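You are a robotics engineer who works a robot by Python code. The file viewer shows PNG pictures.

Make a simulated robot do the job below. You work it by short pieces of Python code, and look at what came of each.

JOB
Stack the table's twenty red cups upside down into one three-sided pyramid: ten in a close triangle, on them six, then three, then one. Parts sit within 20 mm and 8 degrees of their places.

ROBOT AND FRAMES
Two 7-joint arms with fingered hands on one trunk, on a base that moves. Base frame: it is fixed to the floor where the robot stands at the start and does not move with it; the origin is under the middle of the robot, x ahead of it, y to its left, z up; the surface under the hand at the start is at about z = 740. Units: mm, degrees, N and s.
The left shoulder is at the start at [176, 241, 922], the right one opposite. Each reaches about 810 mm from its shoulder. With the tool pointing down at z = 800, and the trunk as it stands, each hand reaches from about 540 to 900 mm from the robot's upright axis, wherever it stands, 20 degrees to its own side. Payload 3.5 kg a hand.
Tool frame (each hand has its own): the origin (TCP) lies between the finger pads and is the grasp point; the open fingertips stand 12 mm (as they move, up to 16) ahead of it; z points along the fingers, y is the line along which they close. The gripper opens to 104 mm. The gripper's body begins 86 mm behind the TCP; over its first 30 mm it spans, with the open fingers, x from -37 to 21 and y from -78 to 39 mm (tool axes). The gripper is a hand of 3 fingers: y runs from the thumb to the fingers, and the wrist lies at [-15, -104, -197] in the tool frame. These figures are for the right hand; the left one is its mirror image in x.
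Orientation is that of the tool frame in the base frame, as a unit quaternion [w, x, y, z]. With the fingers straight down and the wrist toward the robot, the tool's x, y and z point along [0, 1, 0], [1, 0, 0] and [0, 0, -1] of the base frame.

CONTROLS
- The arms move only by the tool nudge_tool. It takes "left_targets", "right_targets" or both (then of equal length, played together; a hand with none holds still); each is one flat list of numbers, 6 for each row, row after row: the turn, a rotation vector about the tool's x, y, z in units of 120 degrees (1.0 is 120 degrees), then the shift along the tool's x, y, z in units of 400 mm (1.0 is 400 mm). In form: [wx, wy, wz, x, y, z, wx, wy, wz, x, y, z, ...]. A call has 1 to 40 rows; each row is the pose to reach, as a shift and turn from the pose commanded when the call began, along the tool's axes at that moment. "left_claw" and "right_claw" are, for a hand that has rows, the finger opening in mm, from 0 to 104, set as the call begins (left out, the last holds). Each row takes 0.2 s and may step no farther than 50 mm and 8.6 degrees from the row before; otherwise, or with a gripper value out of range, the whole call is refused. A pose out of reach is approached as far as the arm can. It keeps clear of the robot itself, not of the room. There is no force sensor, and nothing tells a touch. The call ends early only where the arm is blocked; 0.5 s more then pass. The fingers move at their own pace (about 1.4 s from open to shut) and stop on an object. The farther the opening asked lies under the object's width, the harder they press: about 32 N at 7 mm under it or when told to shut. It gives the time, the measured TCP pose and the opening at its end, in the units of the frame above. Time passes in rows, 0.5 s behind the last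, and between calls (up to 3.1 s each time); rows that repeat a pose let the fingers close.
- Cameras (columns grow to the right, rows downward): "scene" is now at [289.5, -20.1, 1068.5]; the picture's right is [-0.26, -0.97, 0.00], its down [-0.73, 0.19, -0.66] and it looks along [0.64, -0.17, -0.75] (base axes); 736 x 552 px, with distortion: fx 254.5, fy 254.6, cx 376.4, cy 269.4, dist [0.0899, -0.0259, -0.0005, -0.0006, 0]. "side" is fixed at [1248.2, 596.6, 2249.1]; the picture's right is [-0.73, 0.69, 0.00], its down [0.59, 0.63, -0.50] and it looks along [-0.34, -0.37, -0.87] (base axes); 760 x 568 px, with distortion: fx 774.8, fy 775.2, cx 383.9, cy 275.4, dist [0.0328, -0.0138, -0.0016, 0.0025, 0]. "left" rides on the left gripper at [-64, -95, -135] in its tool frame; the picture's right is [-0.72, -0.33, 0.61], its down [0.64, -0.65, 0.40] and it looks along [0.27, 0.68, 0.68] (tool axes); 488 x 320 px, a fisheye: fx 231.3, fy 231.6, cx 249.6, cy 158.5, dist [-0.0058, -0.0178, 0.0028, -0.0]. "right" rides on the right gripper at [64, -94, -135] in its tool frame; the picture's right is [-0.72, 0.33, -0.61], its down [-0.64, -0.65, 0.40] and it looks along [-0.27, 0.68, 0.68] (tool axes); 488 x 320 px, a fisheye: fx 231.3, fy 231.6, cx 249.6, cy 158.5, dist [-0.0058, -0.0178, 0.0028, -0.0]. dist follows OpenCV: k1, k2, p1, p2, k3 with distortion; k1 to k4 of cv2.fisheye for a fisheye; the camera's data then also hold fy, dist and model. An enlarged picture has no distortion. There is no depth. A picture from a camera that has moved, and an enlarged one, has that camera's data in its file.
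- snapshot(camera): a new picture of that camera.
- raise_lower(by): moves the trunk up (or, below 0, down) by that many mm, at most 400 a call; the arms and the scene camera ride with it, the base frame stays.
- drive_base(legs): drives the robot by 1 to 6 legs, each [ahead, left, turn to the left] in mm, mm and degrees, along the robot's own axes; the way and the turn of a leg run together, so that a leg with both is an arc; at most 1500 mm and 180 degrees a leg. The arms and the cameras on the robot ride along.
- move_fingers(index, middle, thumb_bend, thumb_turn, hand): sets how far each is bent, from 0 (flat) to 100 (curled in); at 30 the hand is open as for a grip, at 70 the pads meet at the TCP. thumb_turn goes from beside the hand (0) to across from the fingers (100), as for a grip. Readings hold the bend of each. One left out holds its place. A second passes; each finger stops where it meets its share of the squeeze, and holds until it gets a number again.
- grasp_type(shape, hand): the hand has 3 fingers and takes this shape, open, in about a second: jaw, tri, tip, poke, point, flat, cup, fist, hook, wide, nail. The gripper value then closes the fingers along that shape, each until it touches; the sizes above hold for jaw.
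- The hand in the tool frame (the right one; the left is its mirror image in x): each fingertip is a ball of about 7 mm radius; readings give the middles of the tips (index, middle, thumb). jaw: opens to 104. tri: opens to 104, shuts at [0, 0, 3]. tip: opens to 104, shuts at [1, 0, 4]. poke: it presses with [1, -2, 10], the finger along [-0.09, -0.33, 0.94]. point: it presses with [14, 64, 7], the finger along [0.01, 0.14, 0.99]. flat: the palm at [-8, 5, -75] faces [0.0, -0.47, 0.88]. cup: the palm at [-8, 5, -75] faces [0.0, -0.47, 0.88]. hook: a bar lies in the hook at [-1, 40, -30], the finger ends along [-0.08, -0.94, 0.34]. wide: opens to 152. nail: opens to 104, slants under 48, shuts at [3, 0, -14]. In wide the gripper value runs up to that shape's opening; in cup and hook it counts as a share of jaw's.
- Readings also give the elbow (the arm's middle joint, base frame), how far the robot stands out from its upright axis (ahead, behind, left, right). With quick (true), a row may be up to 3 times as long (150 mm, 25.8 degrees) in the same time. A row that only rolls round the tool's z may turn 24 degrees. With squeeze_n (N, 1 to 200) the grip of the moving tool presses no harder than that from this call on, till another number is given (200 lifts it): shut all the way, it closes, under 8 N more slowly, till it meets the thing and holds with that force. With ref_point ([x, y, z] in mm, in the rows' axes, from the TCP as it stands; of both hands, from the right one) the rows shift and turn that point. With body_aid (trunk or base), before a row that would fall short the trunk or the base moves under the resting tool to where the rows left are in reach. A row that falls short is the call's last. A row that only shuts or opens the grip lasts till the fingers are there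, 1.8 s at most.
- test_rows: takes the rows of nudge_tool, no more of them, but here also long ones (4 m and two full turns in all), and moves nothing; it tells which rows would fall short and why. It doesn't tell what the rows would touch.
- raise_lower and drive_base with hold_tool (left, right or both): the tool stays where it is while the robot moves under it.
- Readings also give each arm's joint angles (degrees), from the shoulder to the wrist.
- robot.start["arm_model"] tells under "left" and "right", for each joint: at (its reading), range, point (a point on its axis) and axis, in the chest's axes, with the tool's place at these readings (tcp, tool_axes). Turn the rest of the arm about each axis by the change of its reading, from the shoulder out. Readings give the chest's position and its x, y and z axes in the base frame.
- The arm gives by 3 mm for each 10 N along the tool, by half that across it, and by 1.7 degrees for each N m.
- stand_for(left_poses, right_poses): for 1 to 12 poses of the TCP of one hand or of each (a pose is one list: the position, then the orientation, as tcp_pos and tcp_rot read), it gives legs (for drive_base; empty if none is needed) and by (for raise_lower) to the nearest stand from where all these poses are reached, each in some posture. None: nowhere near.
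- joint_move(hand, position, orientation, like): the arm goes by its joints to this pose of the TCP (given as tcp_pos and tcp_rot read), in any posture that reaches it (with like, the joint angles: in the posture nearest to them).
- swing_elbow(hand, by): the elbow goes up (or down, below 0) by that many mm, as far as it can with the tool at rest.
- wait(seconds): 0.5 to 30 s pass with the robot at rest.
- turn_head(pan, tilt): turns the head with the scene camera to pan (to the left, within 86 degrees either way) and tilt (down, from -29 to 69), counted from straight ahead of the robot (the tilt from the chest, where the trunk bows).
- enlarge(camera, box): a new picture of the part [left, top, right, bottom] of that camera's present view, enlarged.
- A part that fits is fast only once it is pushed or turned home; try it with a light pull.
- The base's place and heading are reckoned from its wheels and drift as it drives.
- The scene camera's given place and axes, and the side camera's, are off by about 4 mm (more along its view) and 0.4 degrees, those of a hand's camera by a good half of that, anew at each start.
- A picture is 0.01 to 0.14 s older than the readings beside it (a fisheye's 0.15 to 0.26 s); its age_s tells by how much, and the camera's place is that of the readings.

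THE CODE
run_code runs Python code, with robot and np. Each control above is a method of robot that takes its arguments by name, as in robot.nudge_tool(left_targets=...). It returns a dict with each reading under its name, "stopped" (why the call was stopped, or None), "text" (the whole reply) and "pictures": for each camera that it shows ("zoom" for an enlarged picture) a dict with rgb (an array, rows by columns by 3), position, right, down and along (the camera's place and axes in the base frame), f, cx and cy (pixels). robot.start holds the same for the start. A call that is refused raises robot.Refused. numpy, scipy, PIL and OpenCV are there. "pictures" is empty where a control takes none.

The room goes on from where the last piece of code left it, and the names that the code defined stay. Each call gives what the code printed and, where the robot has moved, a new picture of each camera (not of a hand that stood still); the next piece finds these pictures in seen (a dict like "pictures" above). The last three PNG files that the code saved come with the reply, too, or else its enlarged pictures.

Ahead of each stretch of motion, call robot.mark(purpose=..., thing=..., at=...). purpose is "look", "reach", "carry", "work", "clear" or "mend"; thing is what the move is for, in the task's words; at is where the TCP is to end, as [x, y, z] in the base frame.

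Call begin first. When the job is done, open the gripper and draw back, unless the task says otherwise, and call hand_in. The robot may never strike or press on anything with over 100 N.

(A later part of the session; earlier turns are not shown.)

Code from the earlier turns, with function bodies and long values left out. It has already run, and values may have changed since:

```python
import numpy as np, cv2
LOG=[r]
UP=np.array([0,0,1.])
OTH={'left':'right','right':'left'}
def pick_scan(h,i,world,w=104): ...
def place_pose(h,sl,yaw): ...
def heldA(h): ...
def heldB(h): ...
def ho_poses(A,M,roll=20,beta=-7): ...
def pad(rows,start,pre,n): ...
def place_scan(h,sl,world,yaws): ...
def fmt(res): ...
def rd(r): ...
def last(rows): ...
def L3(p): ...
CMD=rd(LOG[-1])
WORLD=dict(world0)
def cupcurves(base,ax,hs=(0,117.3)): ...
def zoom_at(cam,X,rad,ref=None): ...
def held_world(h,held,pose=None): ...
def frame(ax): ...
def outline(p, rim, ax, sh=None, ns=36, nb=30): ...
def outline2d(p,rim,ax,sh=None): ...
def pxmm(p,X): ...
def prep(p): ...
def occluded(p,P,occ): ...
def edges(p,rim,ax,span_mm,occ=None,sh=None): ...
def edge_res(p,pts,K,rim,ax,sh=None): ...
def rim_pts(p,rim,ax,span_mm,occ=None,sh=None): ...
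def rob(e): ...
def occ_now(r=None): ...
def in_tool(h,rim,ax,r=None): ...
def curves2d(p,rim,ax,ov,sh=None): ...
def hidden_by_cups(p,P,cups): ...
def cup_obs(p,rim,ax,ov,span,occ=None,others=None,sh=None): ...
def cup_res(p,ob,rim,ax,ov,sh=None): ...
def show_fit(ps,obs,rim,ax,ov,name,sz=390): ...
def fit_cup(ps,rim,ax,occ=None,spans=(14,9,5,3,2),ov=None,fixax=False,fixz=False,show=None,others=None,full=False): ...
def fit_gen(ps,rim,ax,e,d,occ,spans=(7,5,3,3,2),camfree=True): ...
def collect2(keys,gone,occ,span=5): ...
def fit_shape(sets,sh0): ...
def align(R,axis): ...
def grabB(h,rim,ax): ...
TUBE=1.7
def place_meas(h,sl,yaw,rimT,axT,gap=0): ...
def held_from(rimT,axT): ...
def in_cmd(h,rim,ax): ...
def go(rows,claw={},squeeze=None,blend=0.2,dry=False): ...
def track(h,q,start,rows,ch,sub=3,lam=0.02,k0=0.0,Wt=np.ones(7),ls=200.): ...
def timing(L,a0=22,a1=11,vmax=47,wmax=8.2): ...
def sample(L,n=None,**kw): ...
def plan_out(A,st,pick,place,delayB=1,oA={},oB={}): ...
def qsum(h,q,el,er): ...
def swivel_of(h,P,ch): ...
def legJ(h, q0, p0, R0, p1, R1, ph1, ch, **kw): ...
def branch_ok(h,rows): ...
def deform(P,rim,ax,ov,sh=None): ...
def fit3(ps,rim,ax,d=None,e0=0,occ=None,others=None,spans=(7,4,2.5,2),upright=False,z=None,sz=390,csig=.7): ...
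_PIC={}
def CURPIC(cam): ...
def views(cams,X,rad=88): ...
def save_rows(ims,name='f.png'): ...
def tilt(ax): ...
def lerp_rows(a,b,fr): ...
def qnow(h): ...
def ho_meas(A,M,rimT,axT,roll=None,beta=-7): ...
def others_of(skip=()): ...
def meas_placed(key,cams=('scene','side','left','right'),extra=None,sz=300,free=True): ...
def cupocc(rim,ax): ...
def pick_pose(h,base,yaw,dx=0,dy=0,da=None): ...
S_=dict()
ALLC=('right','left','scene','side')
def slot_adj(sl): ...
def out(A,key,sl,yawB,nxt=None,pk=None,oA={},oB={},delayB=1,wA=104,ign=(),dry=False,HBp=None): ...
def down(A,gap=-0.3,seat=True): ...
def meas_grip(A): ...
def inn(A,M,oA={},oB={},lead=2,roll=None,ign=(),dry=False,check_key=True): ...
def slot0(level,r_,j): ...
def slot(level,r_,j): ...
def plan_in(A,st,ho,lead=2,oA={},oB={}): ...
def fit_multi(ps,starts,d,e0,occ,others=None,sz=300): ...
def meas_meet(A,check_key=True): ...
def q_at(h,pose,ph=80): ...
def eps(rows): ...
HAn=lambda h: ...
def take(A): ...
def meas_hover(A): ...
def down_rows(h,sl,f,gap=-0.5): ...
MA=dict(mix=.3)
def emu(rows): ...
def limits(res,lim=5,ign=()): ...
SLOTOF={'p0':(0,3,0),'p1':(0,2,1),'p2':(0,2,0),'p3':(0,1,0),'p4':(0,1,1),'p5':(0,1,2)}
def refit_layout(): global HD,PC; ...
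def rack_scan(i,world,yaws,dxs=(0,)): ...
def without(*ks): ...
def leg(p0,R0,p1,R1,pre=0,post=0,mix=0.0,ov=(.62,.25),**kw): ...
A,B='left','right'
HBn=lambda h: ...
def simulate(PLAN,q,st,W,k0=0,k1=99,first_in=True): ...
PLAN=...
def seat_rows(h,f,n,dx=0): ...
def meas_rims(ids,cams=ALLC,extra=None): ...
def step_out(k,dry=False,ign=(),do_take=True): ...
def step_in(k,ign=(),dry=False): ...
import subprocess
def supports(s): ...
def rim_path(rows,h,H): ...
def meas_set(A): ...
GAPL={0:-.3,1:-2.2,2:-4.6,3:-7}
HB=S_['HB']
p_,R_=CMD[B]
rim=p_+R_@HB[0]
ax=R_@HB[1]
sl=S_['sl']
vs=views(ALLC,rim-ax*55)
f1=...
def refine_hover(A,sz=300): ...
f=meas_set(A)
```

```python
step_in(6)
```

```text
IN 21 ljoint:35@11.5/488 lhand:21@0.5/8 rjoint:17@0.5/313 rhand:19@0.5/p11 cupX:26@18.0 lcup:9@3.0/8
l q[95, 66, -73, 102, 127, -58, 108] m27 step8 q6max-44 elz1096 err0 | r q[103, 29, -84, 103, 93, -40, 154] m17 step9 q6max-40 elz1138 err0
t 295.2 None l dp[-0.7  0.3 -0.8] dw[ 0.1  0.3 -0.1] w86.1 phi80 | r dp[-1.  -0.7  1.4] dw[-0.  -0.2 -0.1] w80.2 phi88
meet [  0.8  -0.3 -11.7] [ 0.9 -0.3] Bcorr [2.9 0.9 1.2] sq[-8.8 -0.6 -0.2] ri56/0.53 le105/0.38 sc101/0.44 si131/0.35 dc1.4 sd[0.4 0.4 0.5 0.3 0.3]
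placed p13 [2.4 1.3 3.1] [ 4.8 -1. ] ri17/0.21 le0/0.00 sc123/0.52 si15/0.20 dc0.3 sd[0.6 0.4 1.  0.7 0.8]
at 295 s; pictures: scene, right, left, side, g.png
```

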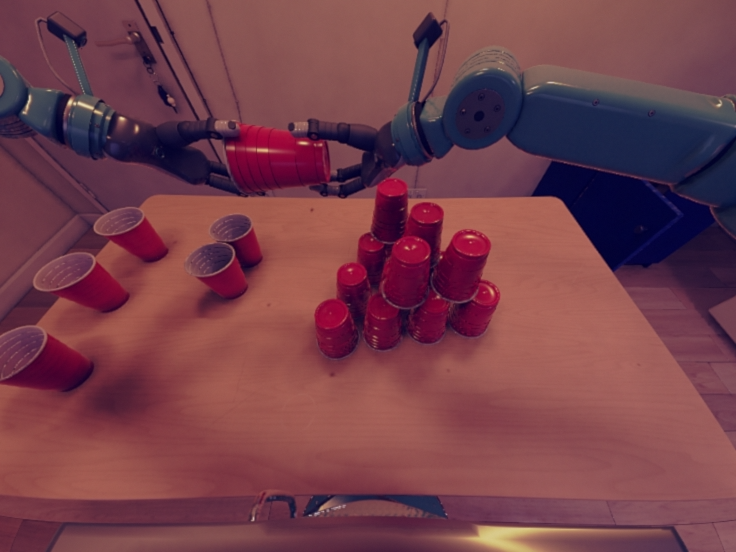

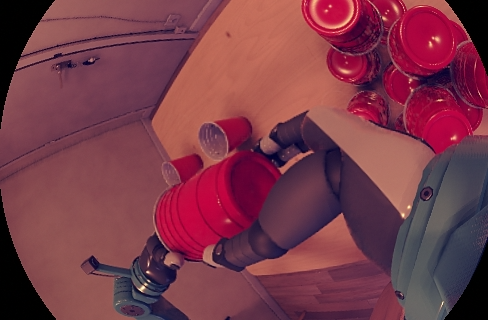

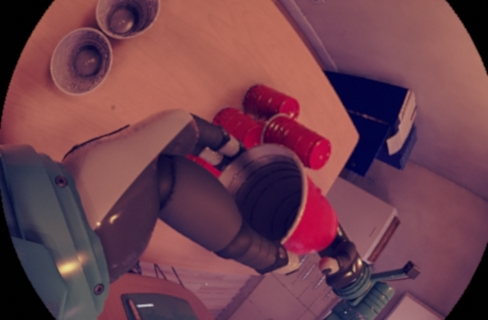

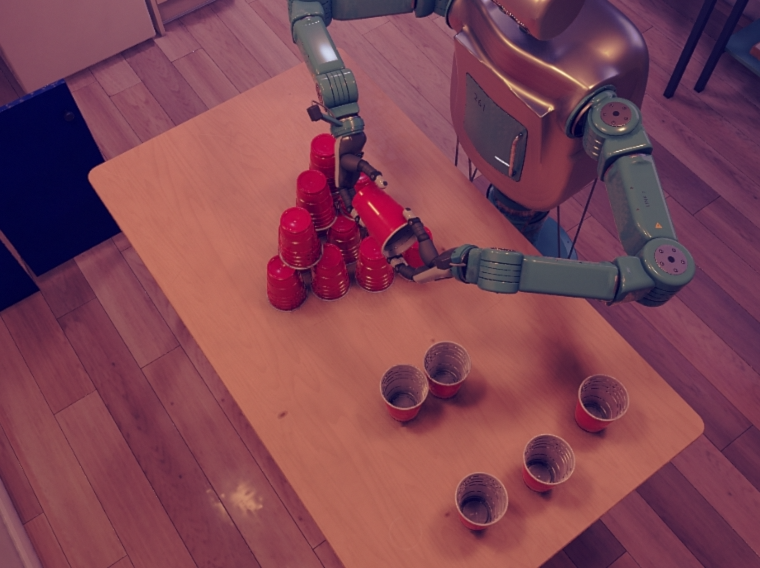

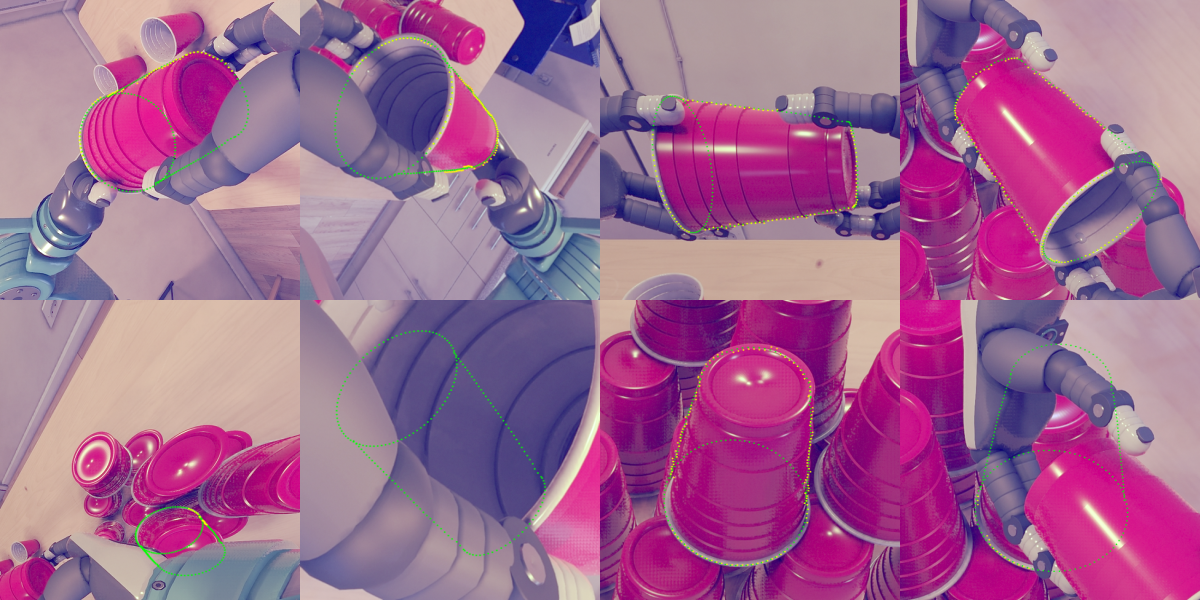

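```python
print(subprocess.run("grep -n -A34 -E 'def (fit3)\\(' /workdir/fit3.py | cut -c1-300; grep -n -A10 -E 'def (meas_rims)\\(' /workdir/*.py | cut -c1-300",shell=True,capture_output=True,text=True).stdout)
held=cupocc(S_['fA']['rim'],S_['fA']['ax']); occ=np.vstack([occ_now(),held]); sl=S_['sl']
vs=views(('scene','side','right'),sl+[0,0,58])
g=fit3(vs,sl+[0,0,-.5],-UP,None,0,occ,others_of(('p13',)),spans=(2,1.5),sz=520,upright=True); print(g['rim']-sl,g['info'])
g2=fit3(vs,g['rim'],-UP,None,0,occ,others_of(('p13',)),spans=(1.5,1.2),sz=520); print(g2['rim']-sl,g2['ax'][:2]*57.3,g2['info'])
save_rows([g['im'],g2['im']])
```

```text
7:def fit3(ps,rim,ax,d=None,e0=0,occ=None,others=None,spans=(7,4,2.5,2),upright=False,z=None,sz=390,csig=.7):
8-    ps0=[fix(prep(p)) for p in ps]; e=np.array([e0,0,0.]); dc=np.zeros((len(ps),2)); rim=np.array(rim,float); ax=np.array(ax,float); ax/=np.linalg.norm(ax)
9-    if z is not None: rim[2]=z
10-    free=[0,1]+([2] if z is None else [])+([] if upright else [3,4])+([5,6,7] if d is not None else [])
11-    cc=lambda p,c: corr(p,[c[0],c[1],0,0,0,0])
12-    for sp in spans:
13-        pp=[cc(p,c) for p,c in zip(ps0,dc)]; OV=lambda e_: None if d is None else (e_,d)
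14-        obs=[cup_obs(p,rim,ax,OV(e),sp,occ,others) for p in pp]; u,v=frame(ax); scale=max(.5,sp/4); x=np.zeros(8); nf=len(free); n=nf+2*len(ps)
15-        def un(x):
16-            a=ax+(x[3]*u+x[4]*v)/100; return rim+x[:3],a/np.linalg.norm(a),OV(e+x[5:8])
17-        for it in range(3):
18-            H=np.eye(n)*1e-3; g=np.zeros(n)
19-            for j,(p,o) in enumerate(zip(ps0,obs)):
20-                if len(o[0])<4: continue
21-                pc=cc(p,dc[j]); r0=cup_res(pc,o,*un(x)); J=np.zeros((len(r0),n))
22-                for a_,k_ in enumerate(free):
23-                    y=x.copy(); y[k_]+=.05; J[:,a_]=(cup_res(pc,o,*un(y))-r0)/.05
24-                for a_ in(0,1):
25-                    c2=dc[j].copy(); c2[a_]+=.05; J[:,nf+2*j+a_]=(cup_res(cc(p,c2),o,*un(x))-r0)/.05
26-                J[np.abs(J).max(1)>6]=0; w=1/(scale**2+r0**2)/4; H+=J.T@(J*w[:,None]); g+=J.T@(w*r0)
27-            pr=np.zeros(n); mu=np.zeros(n)
28-            for a_,k_ in enumerate(free):
29-                if k_>=5: pr[a_]=1/[6,1.5,1.][k_-5]**2; mu[a_]=e[k_-5]+x[k_]-(e0 if k_==5 else 0)
30-                else: pr[a_]=1/15**2; mu[a_]=x[k_]
31-            pr[nf:]=1/csig**2; mu[nf:]=dc.ravel(); H+=np.diag(pr); g+=pr*mu
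32-            st_=-np.linalg.solve(H,g); x[free]+=st_[:nf]; dc=dc+st_[nf:].reshape(-1,2)
33-        rim,ax,ov=un(x); e=e+x[5:8]
34-    pp=[cc(p,c) for p,c in zip(ps0,dc)]; sd=np.sqrt(np.diag(np.linalg.inv(H)))[:nf]
35-    info=(f"sq{e.round(1)} " if d is not None else '')+' '.join(f"{p['cam'][:2]}{len(o[0])}/{np.median(np.abs(cup_res(p,o,rim,ax,ov))) if len(o[0]) else 0:.2f}" for p,o in zip(pp,obs))+f" dc{np.abs(dc).max():.1f} sd{sd[:5].round(1)}"
36-    return dict(rim=rim,ax=ax,e=e,info=info,im=show_fit(pp,obs,rim,ax,ov,None,sz),dc=dc)
37-_PIC={}
38-def CURPIC(cam):
39-    key=(cam,len(LOG))
40-    if key not in _PIC:
41-        for k in [k for k in _PIC if k[1]!=len(LOG)]: del _PIC[k]

[-0.1  0.4  0.4] sc99/0.74 si16/0.11 ri16/0.18 dc0.3 sd[0.6 0.4 0.8]
[0.2 0.4 1. ] [ 0.6 -0.4] sc91/0.59 si14/0.07 ri14/0.48 dc0.2 sd[0.6 0.5 1.1 0.9 1. ]
at 295 s; pictures: f.png
```

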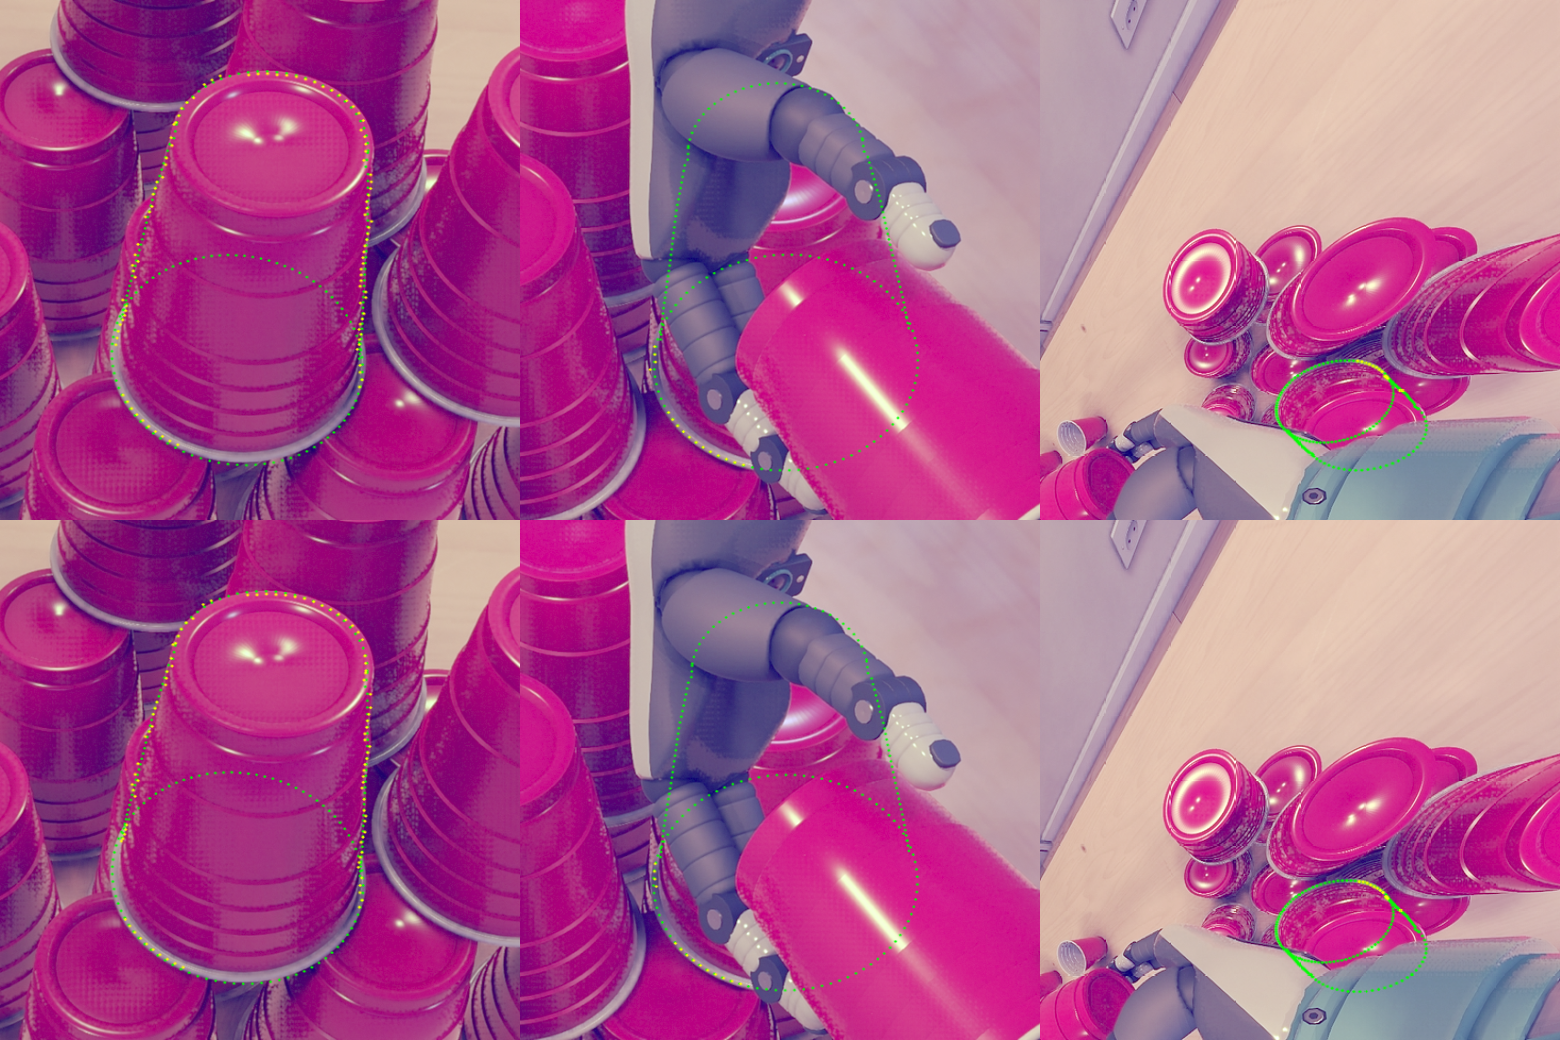

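```python
WORLD['p13']=(np.r_[g['rim'][:2],WORLD['p13'][0][2]],-UP)
def recheck(key,sl,extra=None,cams=ALLC,sz=380,upd=True):
    occ=occ_now() if extra is None else np.vstack([occ_now(),extra]); lv=SLOTOF[key][0]
    vs=views(cams,sl+[0,0,58])
    g=fit3(vs,sl+[0,0,TUBE+GAPL[lv]],-UP,None,0,occ,others_of((key,)),spans=(3,2,1.5),sz=sz,upright=True)
    g2=fit3(vs,g['rim'],-UP,None,0,occ,others_of((key,)),spans=(1.5,1.2),sz=sz)
    print('recheck',key,g['rim']-sl,g['info'],'| free',g2['rim']-sl,g2['ax'][:2]*57.3)
    if upd: WORLD[key]=(np.r_[g['rim'][:2],WORLD[key][0][2]],-UP)
    return g
take(A)
rows=step_out(7,dry=True)
print(rim_path(rows,B,S_['HB'])[-10:]); print(slot_adj(slot(1,1,1))-slot(1,1,1))
for k in ['p10','p11','p12','p13']: print(k,WORLD[k][0],np.linalg.norm(WORLD[k][0][:2]-slot_adj(slot(1,1,1))[:2]))
```

```text
t 296.6 None l dp[-0.5  0.3 -0.6] dw[-0.   0.2 -0.1] w85.7 phi80 | r dp[-0.1  0.7  0. ] dw[ 0.2 -0.2  0. ] w60.0 phi86
took base [ -1.5  -0.7 -25.3] [-0.1  0.4] [[6.3, 38.2, 3.6], [-11.2, 37.9, 4.2], [-0.4, -35.4, 2.8]] sq[-9.5 -0.9  0. ] ri66/0.65 le98/0.44 sc104/0.43 si118/0.42 dc1.4 sd[0.4 0.5 0.5 0.3 0.3]
OUT 23 ljoint:36@12.5/459 lhand:12@21.5/5 rjoint:36@0.5/417 rhand:24@23.0/p13 cupX:25@4.5 rcup:11@21.0/p12
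l q[96, 47, -99, 86, 49, -72, 87] m31 step6 q6max-59 elz1104 err0 | r q[112, 23, -95, 102, 71, -63, 54] m24 step9 q6max-41 elz1142 err0
[[ 672.  -55. 1004.  982.]
 [ 676.  -68.  999.  980.]
 [ 681.  -80.  994.  980.]
 [ 686.  -91.  988.  979.]
 [ 693. -102.  983.  978.]
 [ 700. -113.  973.  973.]
 [ 700. -117.  937.  937.]
 [ 700. -118.  908.  908.]
 [ 700. -118.  889.  889.]
 [ 700. -118.  881.  881.]]
[-0.  0.  0.]
p10 [ 620.  -269.4  975.7] 171.43196705720018
p11 [ 702.5 -216.6  975.7] 99.05140937994202
p12 [ 786.  -163.3  975.7] 97.79999999999998
p13 [ 615.7 -168.6  975.7] 98.2646501875955
at 297 s; pictures: scene, right, side, 1161_zoom.png, 1163_zoom.png, 1165_zoom.png
```

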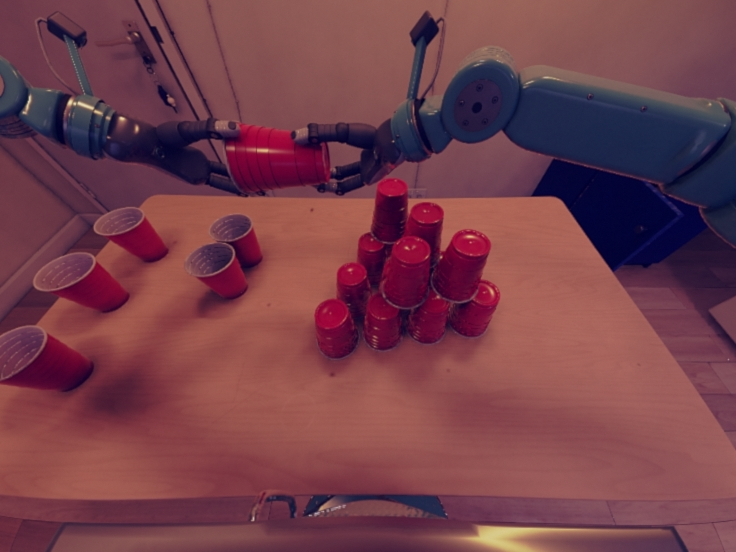

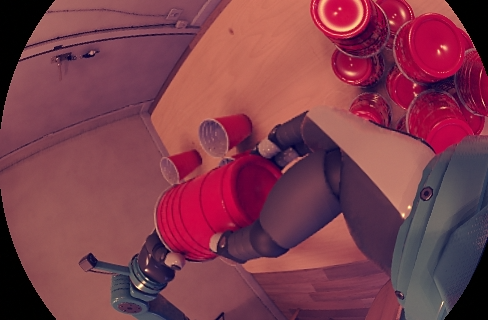

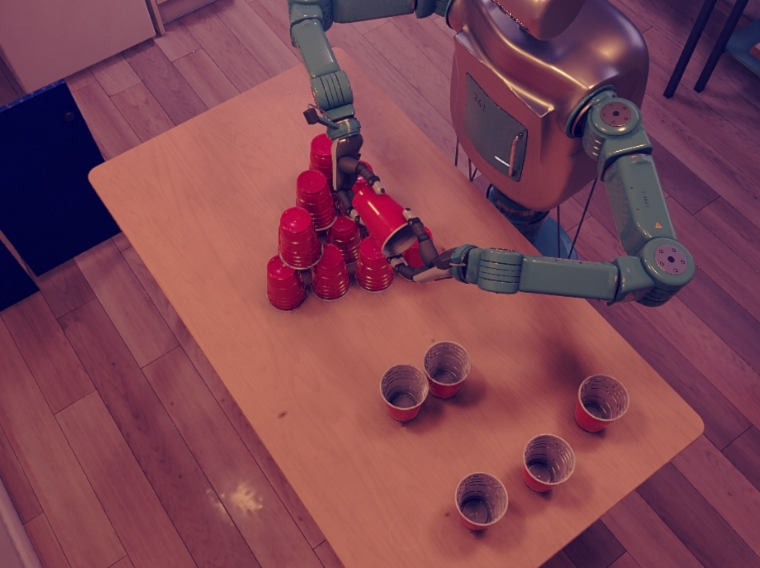

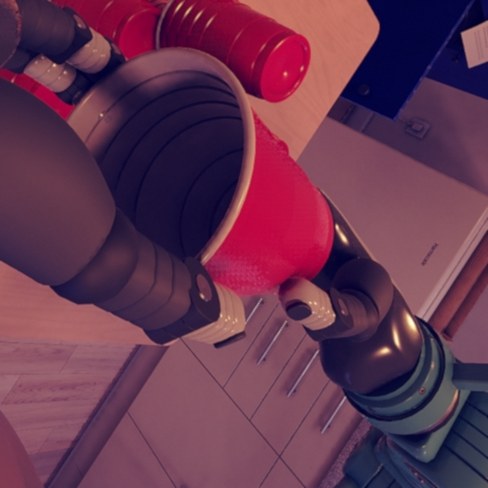

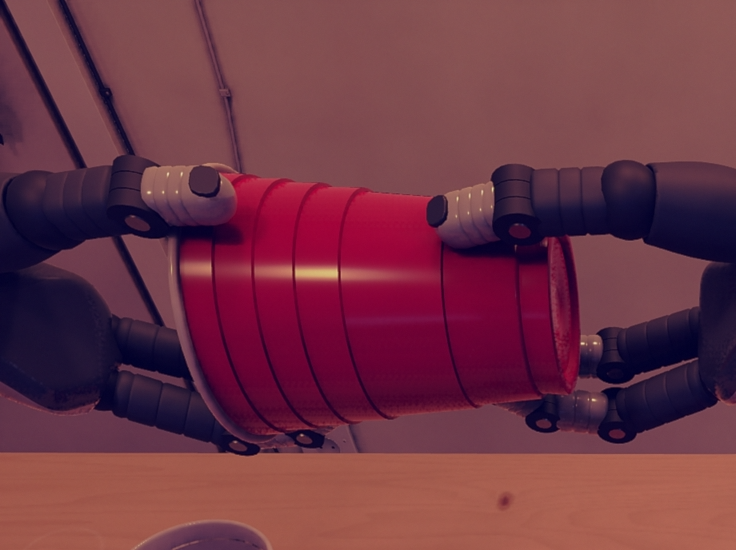

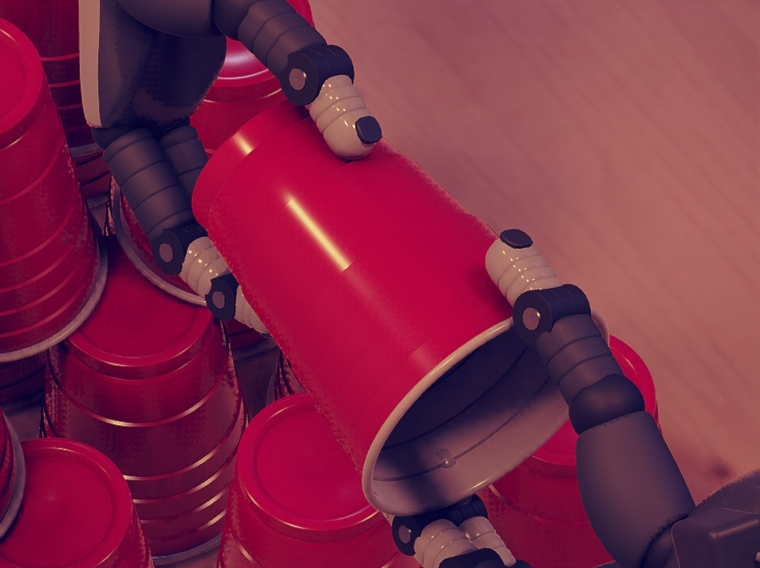

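```python
def step_out(k,dry=False,ign=(),do_take=True):
    c=PLAN[k]; n=PLAN[k+1]
    if do_take and not dry: take(A)
    if not dry: SLOTOF[c['key']]=c['slot']
    r=out(A,c['key'],slot(*c['slot'])+np.array(c.get('off',(0,0,0)),float),c['yB'],n['cup'],pick_pose(A,WORLD[n['cup']][0],n['yA']),oA=n.get('oA',{}),oB=c.get('oB',MA),ign=ign,dry=dry)
    if not dry: refine_hover(A)
    return r
PLAN[7]['off']=(-.6,1.8,0); PLAN[8]['off']=(-1.2,2.2,0)
step_out(7,do_take=False)
```

```text
OUT 23 ljoint:36@12.5/459 lhand:12@21.5/5 rjoint:36@0.5/417 rhand:24@23.0/p13 cupX:25@4.5 rcup:12@21.0/p13
l q[96, 47, -99, 86, 49, -72, 87] m31 step6 q6max-59 elz1104 err0 | r q[112, 23, -95, 102, 71, -63, 54] m24 step9 q6max-41 elz1142 err0
t 302.6 None l dp[-0.2  1.4  0.5] dw[-0.1  0.1 -0. ] w96.5 phi98 | r dp[1.3 0.4 0.2] dw[-0.1  0.4  0.2] w57.7 phi97
hover [ 3.7  0.8 22.8] [ 0.5 -0.2] inhand [-2.5  3.7 92.8] sq[-7.3 -0.6 -0.3] ri67/0.28 sc76/0.25 si85/0.26 dc0.4 sd[0.5 0.5 0.8 0.4 0.4]
pick [ -0.9   0.5 -11.9] [  1.3   0.  118.7] [0.7 0.1] le108/0.45 sc94/0.41 si59/0.45 dc1.3 sd[0.4 0.4 0.6 0.3 0.3]
refined [ 4.   1.2 23. ] [ 0.7 -0.2] rim [-2.3  4.1 92.7] base [ -1.1   2.  -24.5] sq[-7.5 -0.6 -0.1] ri66/0.22 sc75/0.25 si83/0.16 dc0.5 sd[0.5 0.5 0.7 0.4 0.4]
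at 306 s; pictures: scene, right, left, side, f.png
```

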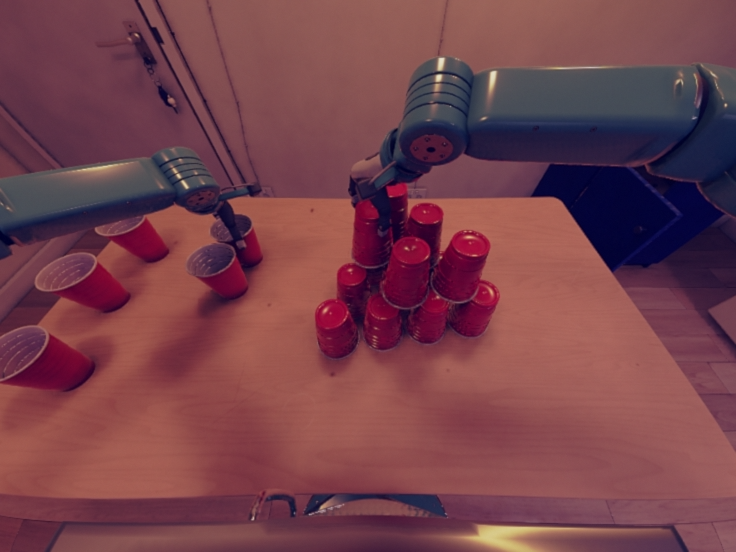

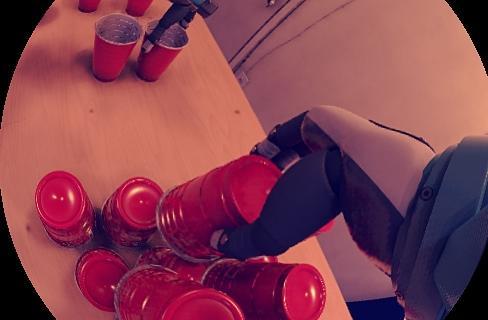

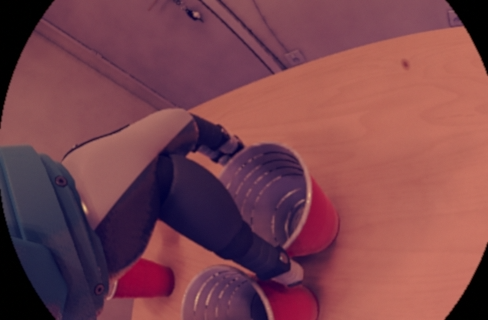

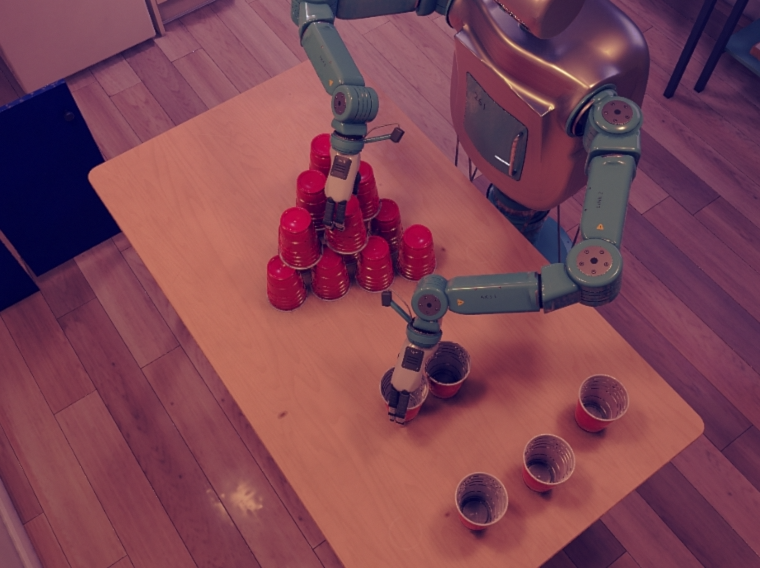

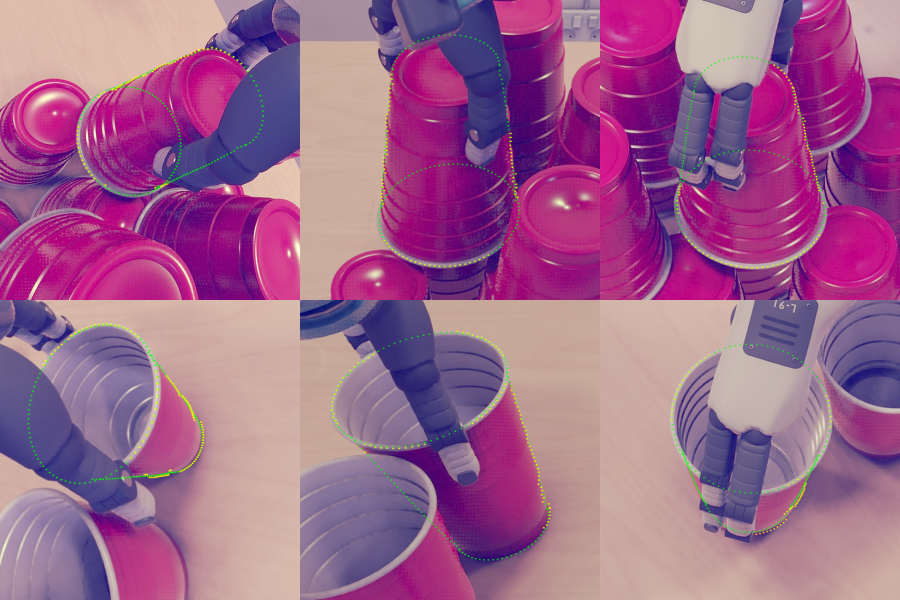

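```python
_PIC.clear(); meas_hover(A); refine_hover(A)
down(A,gap=GAPL[1])
f=meas_set(A)
rows=step_in(7,dry=True)
```

```text
hover [ 4.   1.1 22.8] [ 0.7 -0.2] inhand [-2.4  4.1 92.8] sq[-7.6 -0.6 -0.1] ri66/0.27 sc80/0.35 si84/0.18 dc0.5 sd[0.5 0.5 0.8 0.4 0.4]
pick [ -0.9   0.6 -11.8] [  1.3   0.1 118.6] [0.7 0.1] le111/0.43 sc93/0.41 si57/0.30 dc1.3 sd[0.5 0.4 0.6 0.3 0.3]
refined [ 4.   1.1 22.9] [ 0.7 -0.3] rim [-2.4  4.1 92.8] base [ -1.    2.  -24.4] sq[-7.6 -0.4 -0. ] ri62/0.20 sc76/0.28 si82/0.18 dc0.5 sd[0.5 0.5 0.8 0.4 0.4]
t 313.3 None l dp[0.3 1.  1.3] dw[-0.1  0.2 -0. ] w90.4 phi98 | r dp[0.3 0.7 0.3] dw[-0.1 -0.1  0.1] w57.2 phi97
grip [-0.1  1.9 -9.5] [-0.4  1. ] [[-6.7, 53.8, 4.1], [10.3, 45.9, 4.5], [-1.2, -55.3, 3.8]] sq[ 1.3 -0.6  0.7] le104/0.28 sc93/0.21 si71/0.33 dc0.5 sd[0.5 0.5 0.7 0.3 0.4]
set [-2.   0.7  1. ] [-0.4  0.3] inhand [-1.   2.6 91.3] sq[-8.  -0.8 -0. ] ri70/0.32 sc68/0.27 si85/0.18 dc0.6 sd[0.5 0.5 0.8 0.4 0.4]
IN 21 ljoint:35@12.0/471 lhand:13@2.0/5 rjoint:29@21.0/410 rhand:9@0.5/p13 cupX:28@17.5 lcup:11@3.0/5
l q[92, 66, -69, 103, 126, -59, 109] m25 step7 q6max-59 elz1104 err0 | r q[103, 29, -82, 102, 93, -42, 153] m19 step10 q6max-42 elz1136 err0
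at 313 s; pictures: scene, right, left, side, f.png, g.png
```

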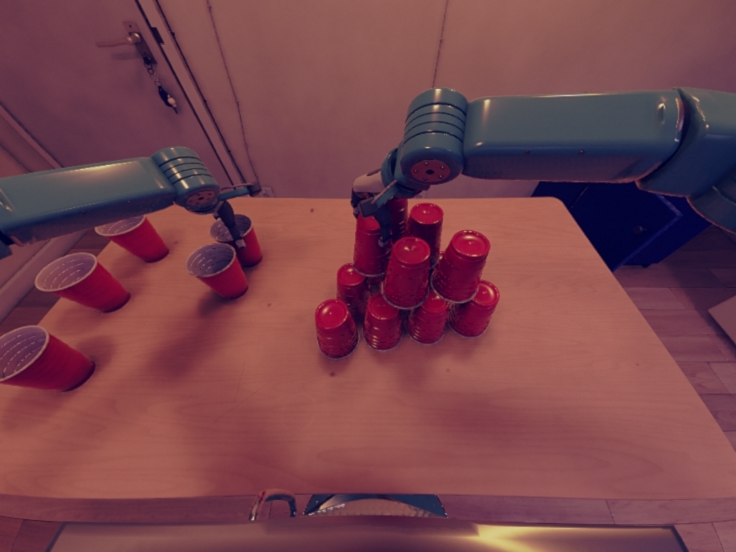

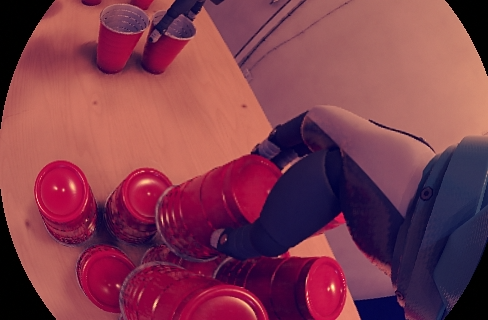

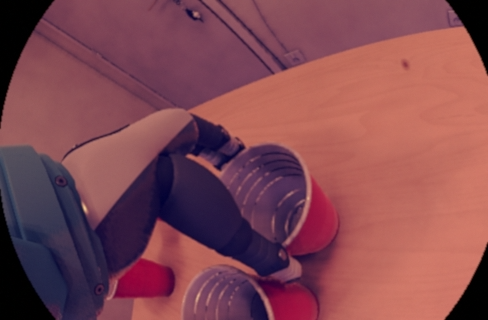

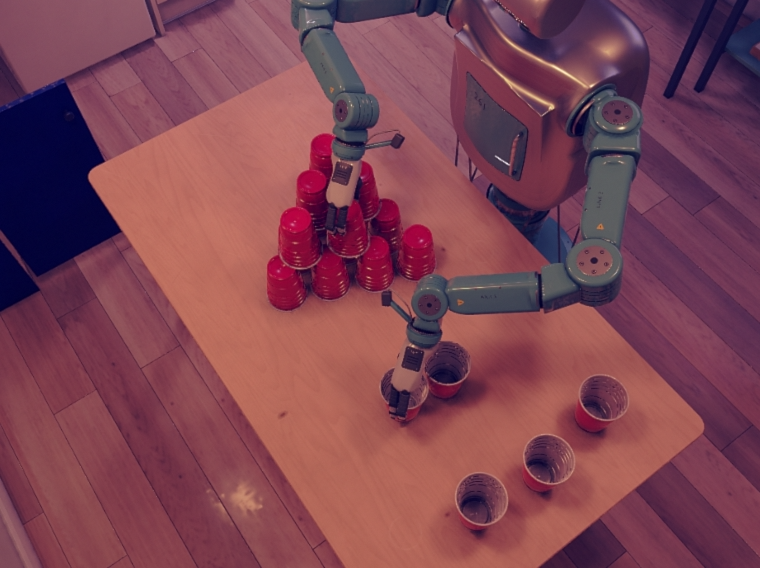

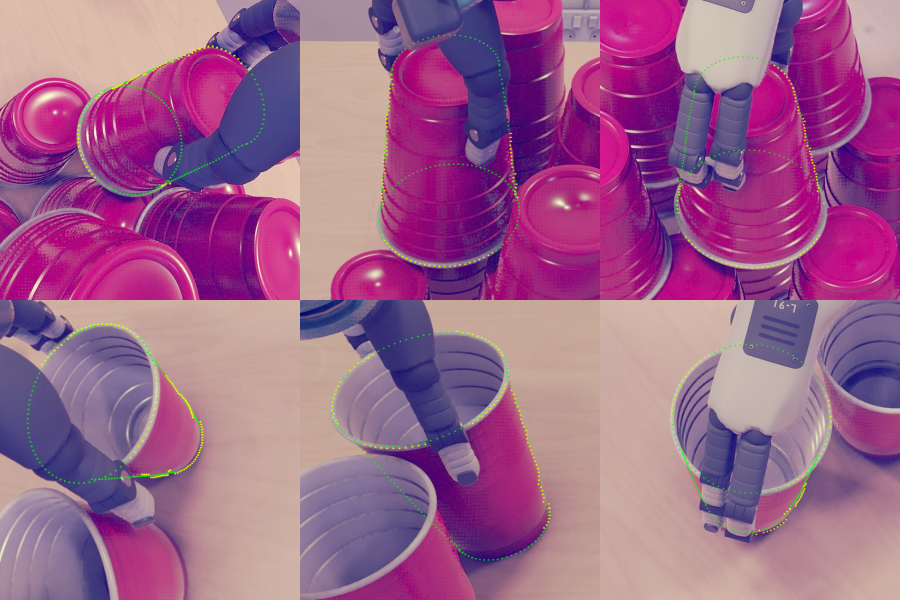

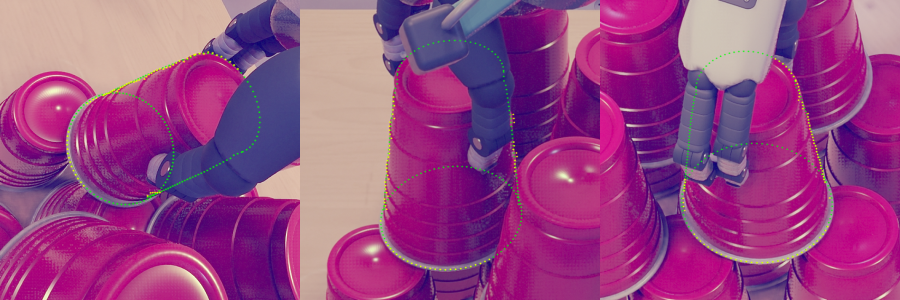

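```python
def step_in(k,ign=(),dry=False):
    n=PLAN[k+1]
    r=inn(A,np.array(n['M'],float),oA=n.get('iA',MA),oB=n.get('iB',{}),ign=ign,dry=dry,check_key=False)
    if not dry:
        g=recheck(S_['key'],S_['sl'],cupocc(S_['fA']['rim'],S_['fA']['ax']),sz=300); save_rows([S_['fA']['im'],g['im']],'g.png')
    return r
step_in(7)
```

```text
IN 21 ljoint:35@12.0/471 lhand:13@2.0/5 rjoint:29@21.0/410 rhand:9@0.5/p13 cupX:28@17.5 lcup:11@3.0/5
l q[92, 66, -69, 103, 126, -59, 109] m25 step7 q6max-59 elz1104 err0 | r q[103, 29, -82, 102, 93, -42, 153] m19 step10 q6max-42 elz1136 err0
t 319.0 None l dp[-0.4  0.7 -1.8] dw[-0.  -0.1 -0. ] w84.3 phi79 | r dp[1.8 0.5 0.1] dw[ 0.2 -0.   0.1] w79.5 phi86
meet [ -0.9   0.2 -12.7] [1.3 0.2] Bcorr [ 3.  -0.4  3.2] sq[-8.7 -1.  -0.1] ri61/0.31 le110/0.31 sc104/0.45 si119/0.44 dc1.7 sd[0.4 0.5 0.5 0.3 0.3]
recheck p14 [-1.8  0.3  0.6] ri57/0.34 le0/0.00 sc102/0.44 si74/0.38 dc0.9 sd[0.5 0.3 0.6] | free [-2.7 -0.3 -0.3] [-1.  -0.1]
at 319 s; pictures: scene, right, left, side, g.png
```

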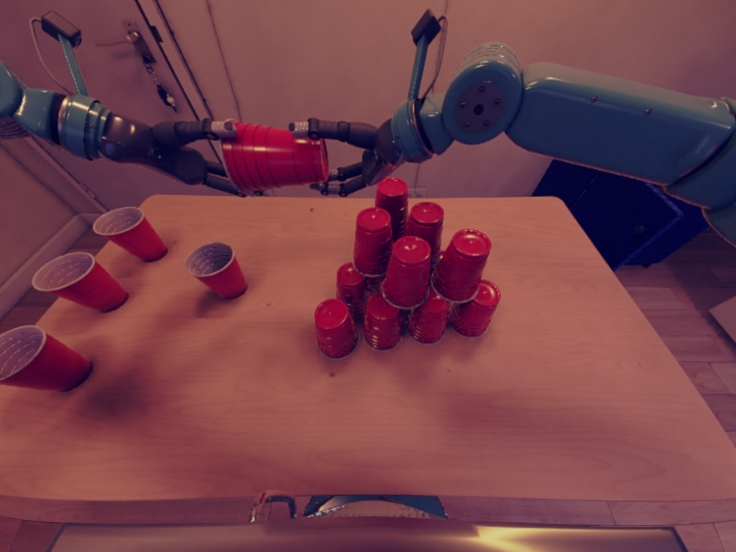

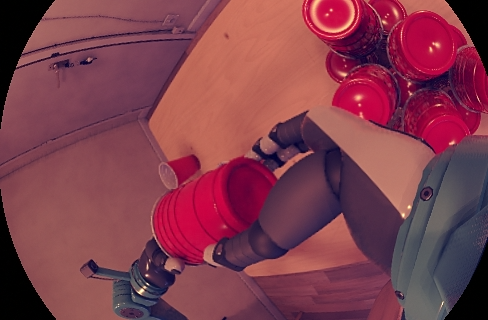

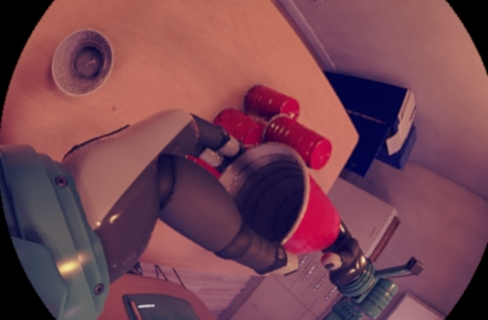

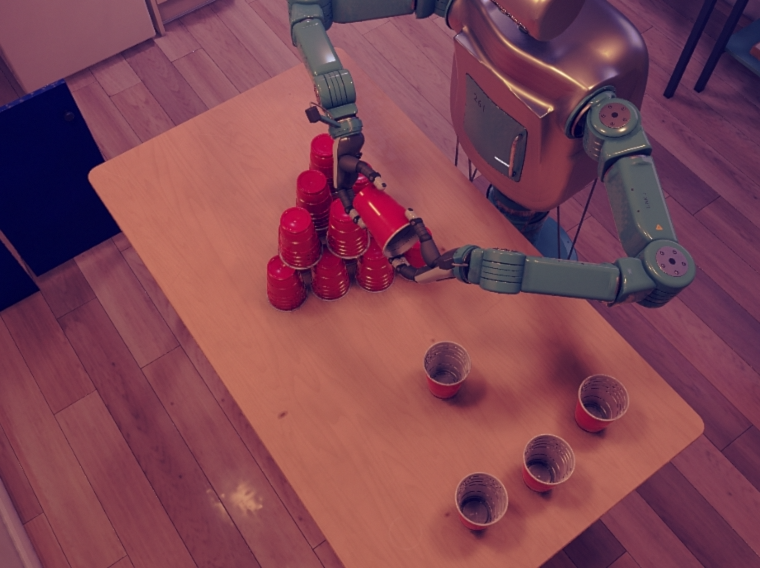

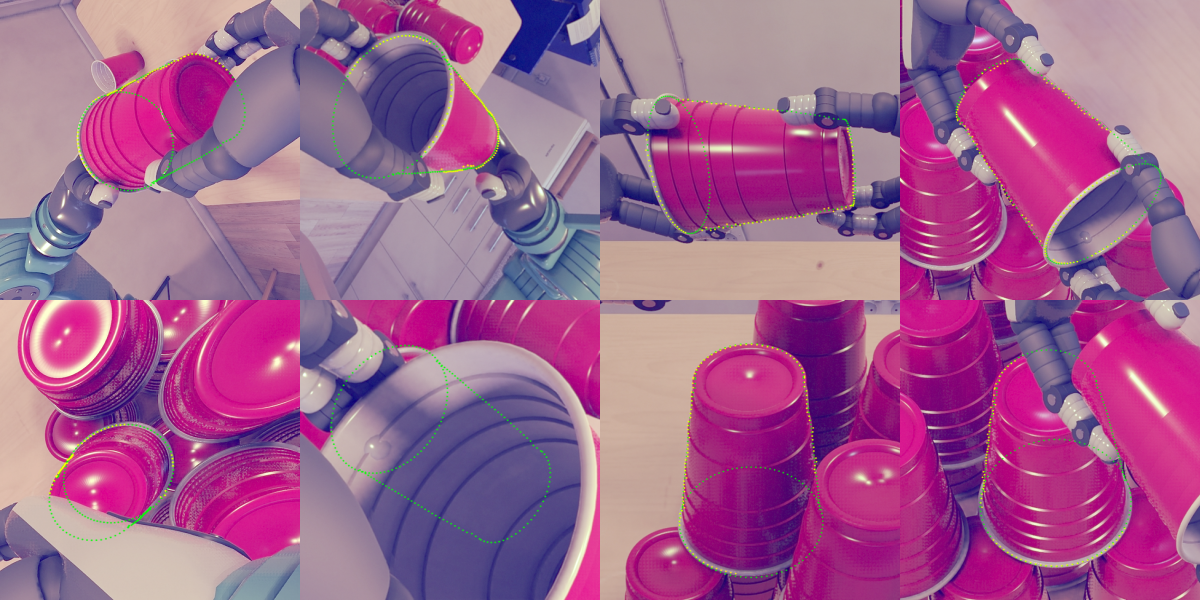

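```python
take(A)
rows=step_out(8,dry=True)
print(rim_path(rows,B,S_['HB'])[-12:]); s_=slot_adj(slot(1,0,2)+PLAN[8]['off']); print(s_-slot(1,0,2))
for k in ['p13','p14']: print(k,WORLD[k][0],np.linalg.norm(WORLD[k][0][:2]-s_[:2]))
```

```text
t 320.5 None l dp[-0.3  0.3 -1.4] dw[-0.  -0.1 -0. ] w85.5 phi79 | r dp[ 0.4 -0.6 -1.3] dw[ 0.1 -0.2 -0.3] w58.3 phi85
took base [ -2.6  -1.  -25.5] [0.4 0.2] [[5.9, 35.8, 4.0], [-10.6, 35.5, 4.1], [-0.6, -38.1, 2.3]] sq[-10.6  -0.6   0.1] ri68/0.41 le95/0.48 sc102/0.51 si115/0.42 dc1.4 sd[0.4 0.5 0.5 0.3 0.3]
OUT 23 ljoint:28@19.0/358 rjoint:27@23.0/352 rhand:40@23.0/p14 cupX:25@4.5 rcup:12@21.0/p14
l q[85, 70, -88, 113, 45, -63, 68] m28 step7 q6max-59 elz1093 err0 | r q[112, 20, -93, 117, 67, -67, 62] m24 step9 q6max-43 elz1140 err0
[[ 624.   -8. 1018.  987.]
 [ 620.  -18. 1011.  984.]
 [ 618.  -27. 1005.  982.]
 [ 616.  -37. 1000.  981.]
 [ 616.  -45.  995.  980.]
 [ 616.  -53.  989.  979.]
 [ 617.  -60.  984.  978.]
 [ 617.  -66.  975.  974.]
 [ 611.  -68.  941.  941.]
 [ 611.  -69.  910.  910.]
 [ 611.  -69.  890.  890.]
 [ 611.  -69.  881.  881.]]
[-1.5  2.4  0. ]
p13 [ 615.7 -168.6  975.7] 99.79485677605238
p14 [ 697.2 -115.4  975.7] 97.79999999999998
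at 321 s; pictures: scene, right, side, 1229_zoom.png, 1231_zoom.png, 1233_zoom.png
```

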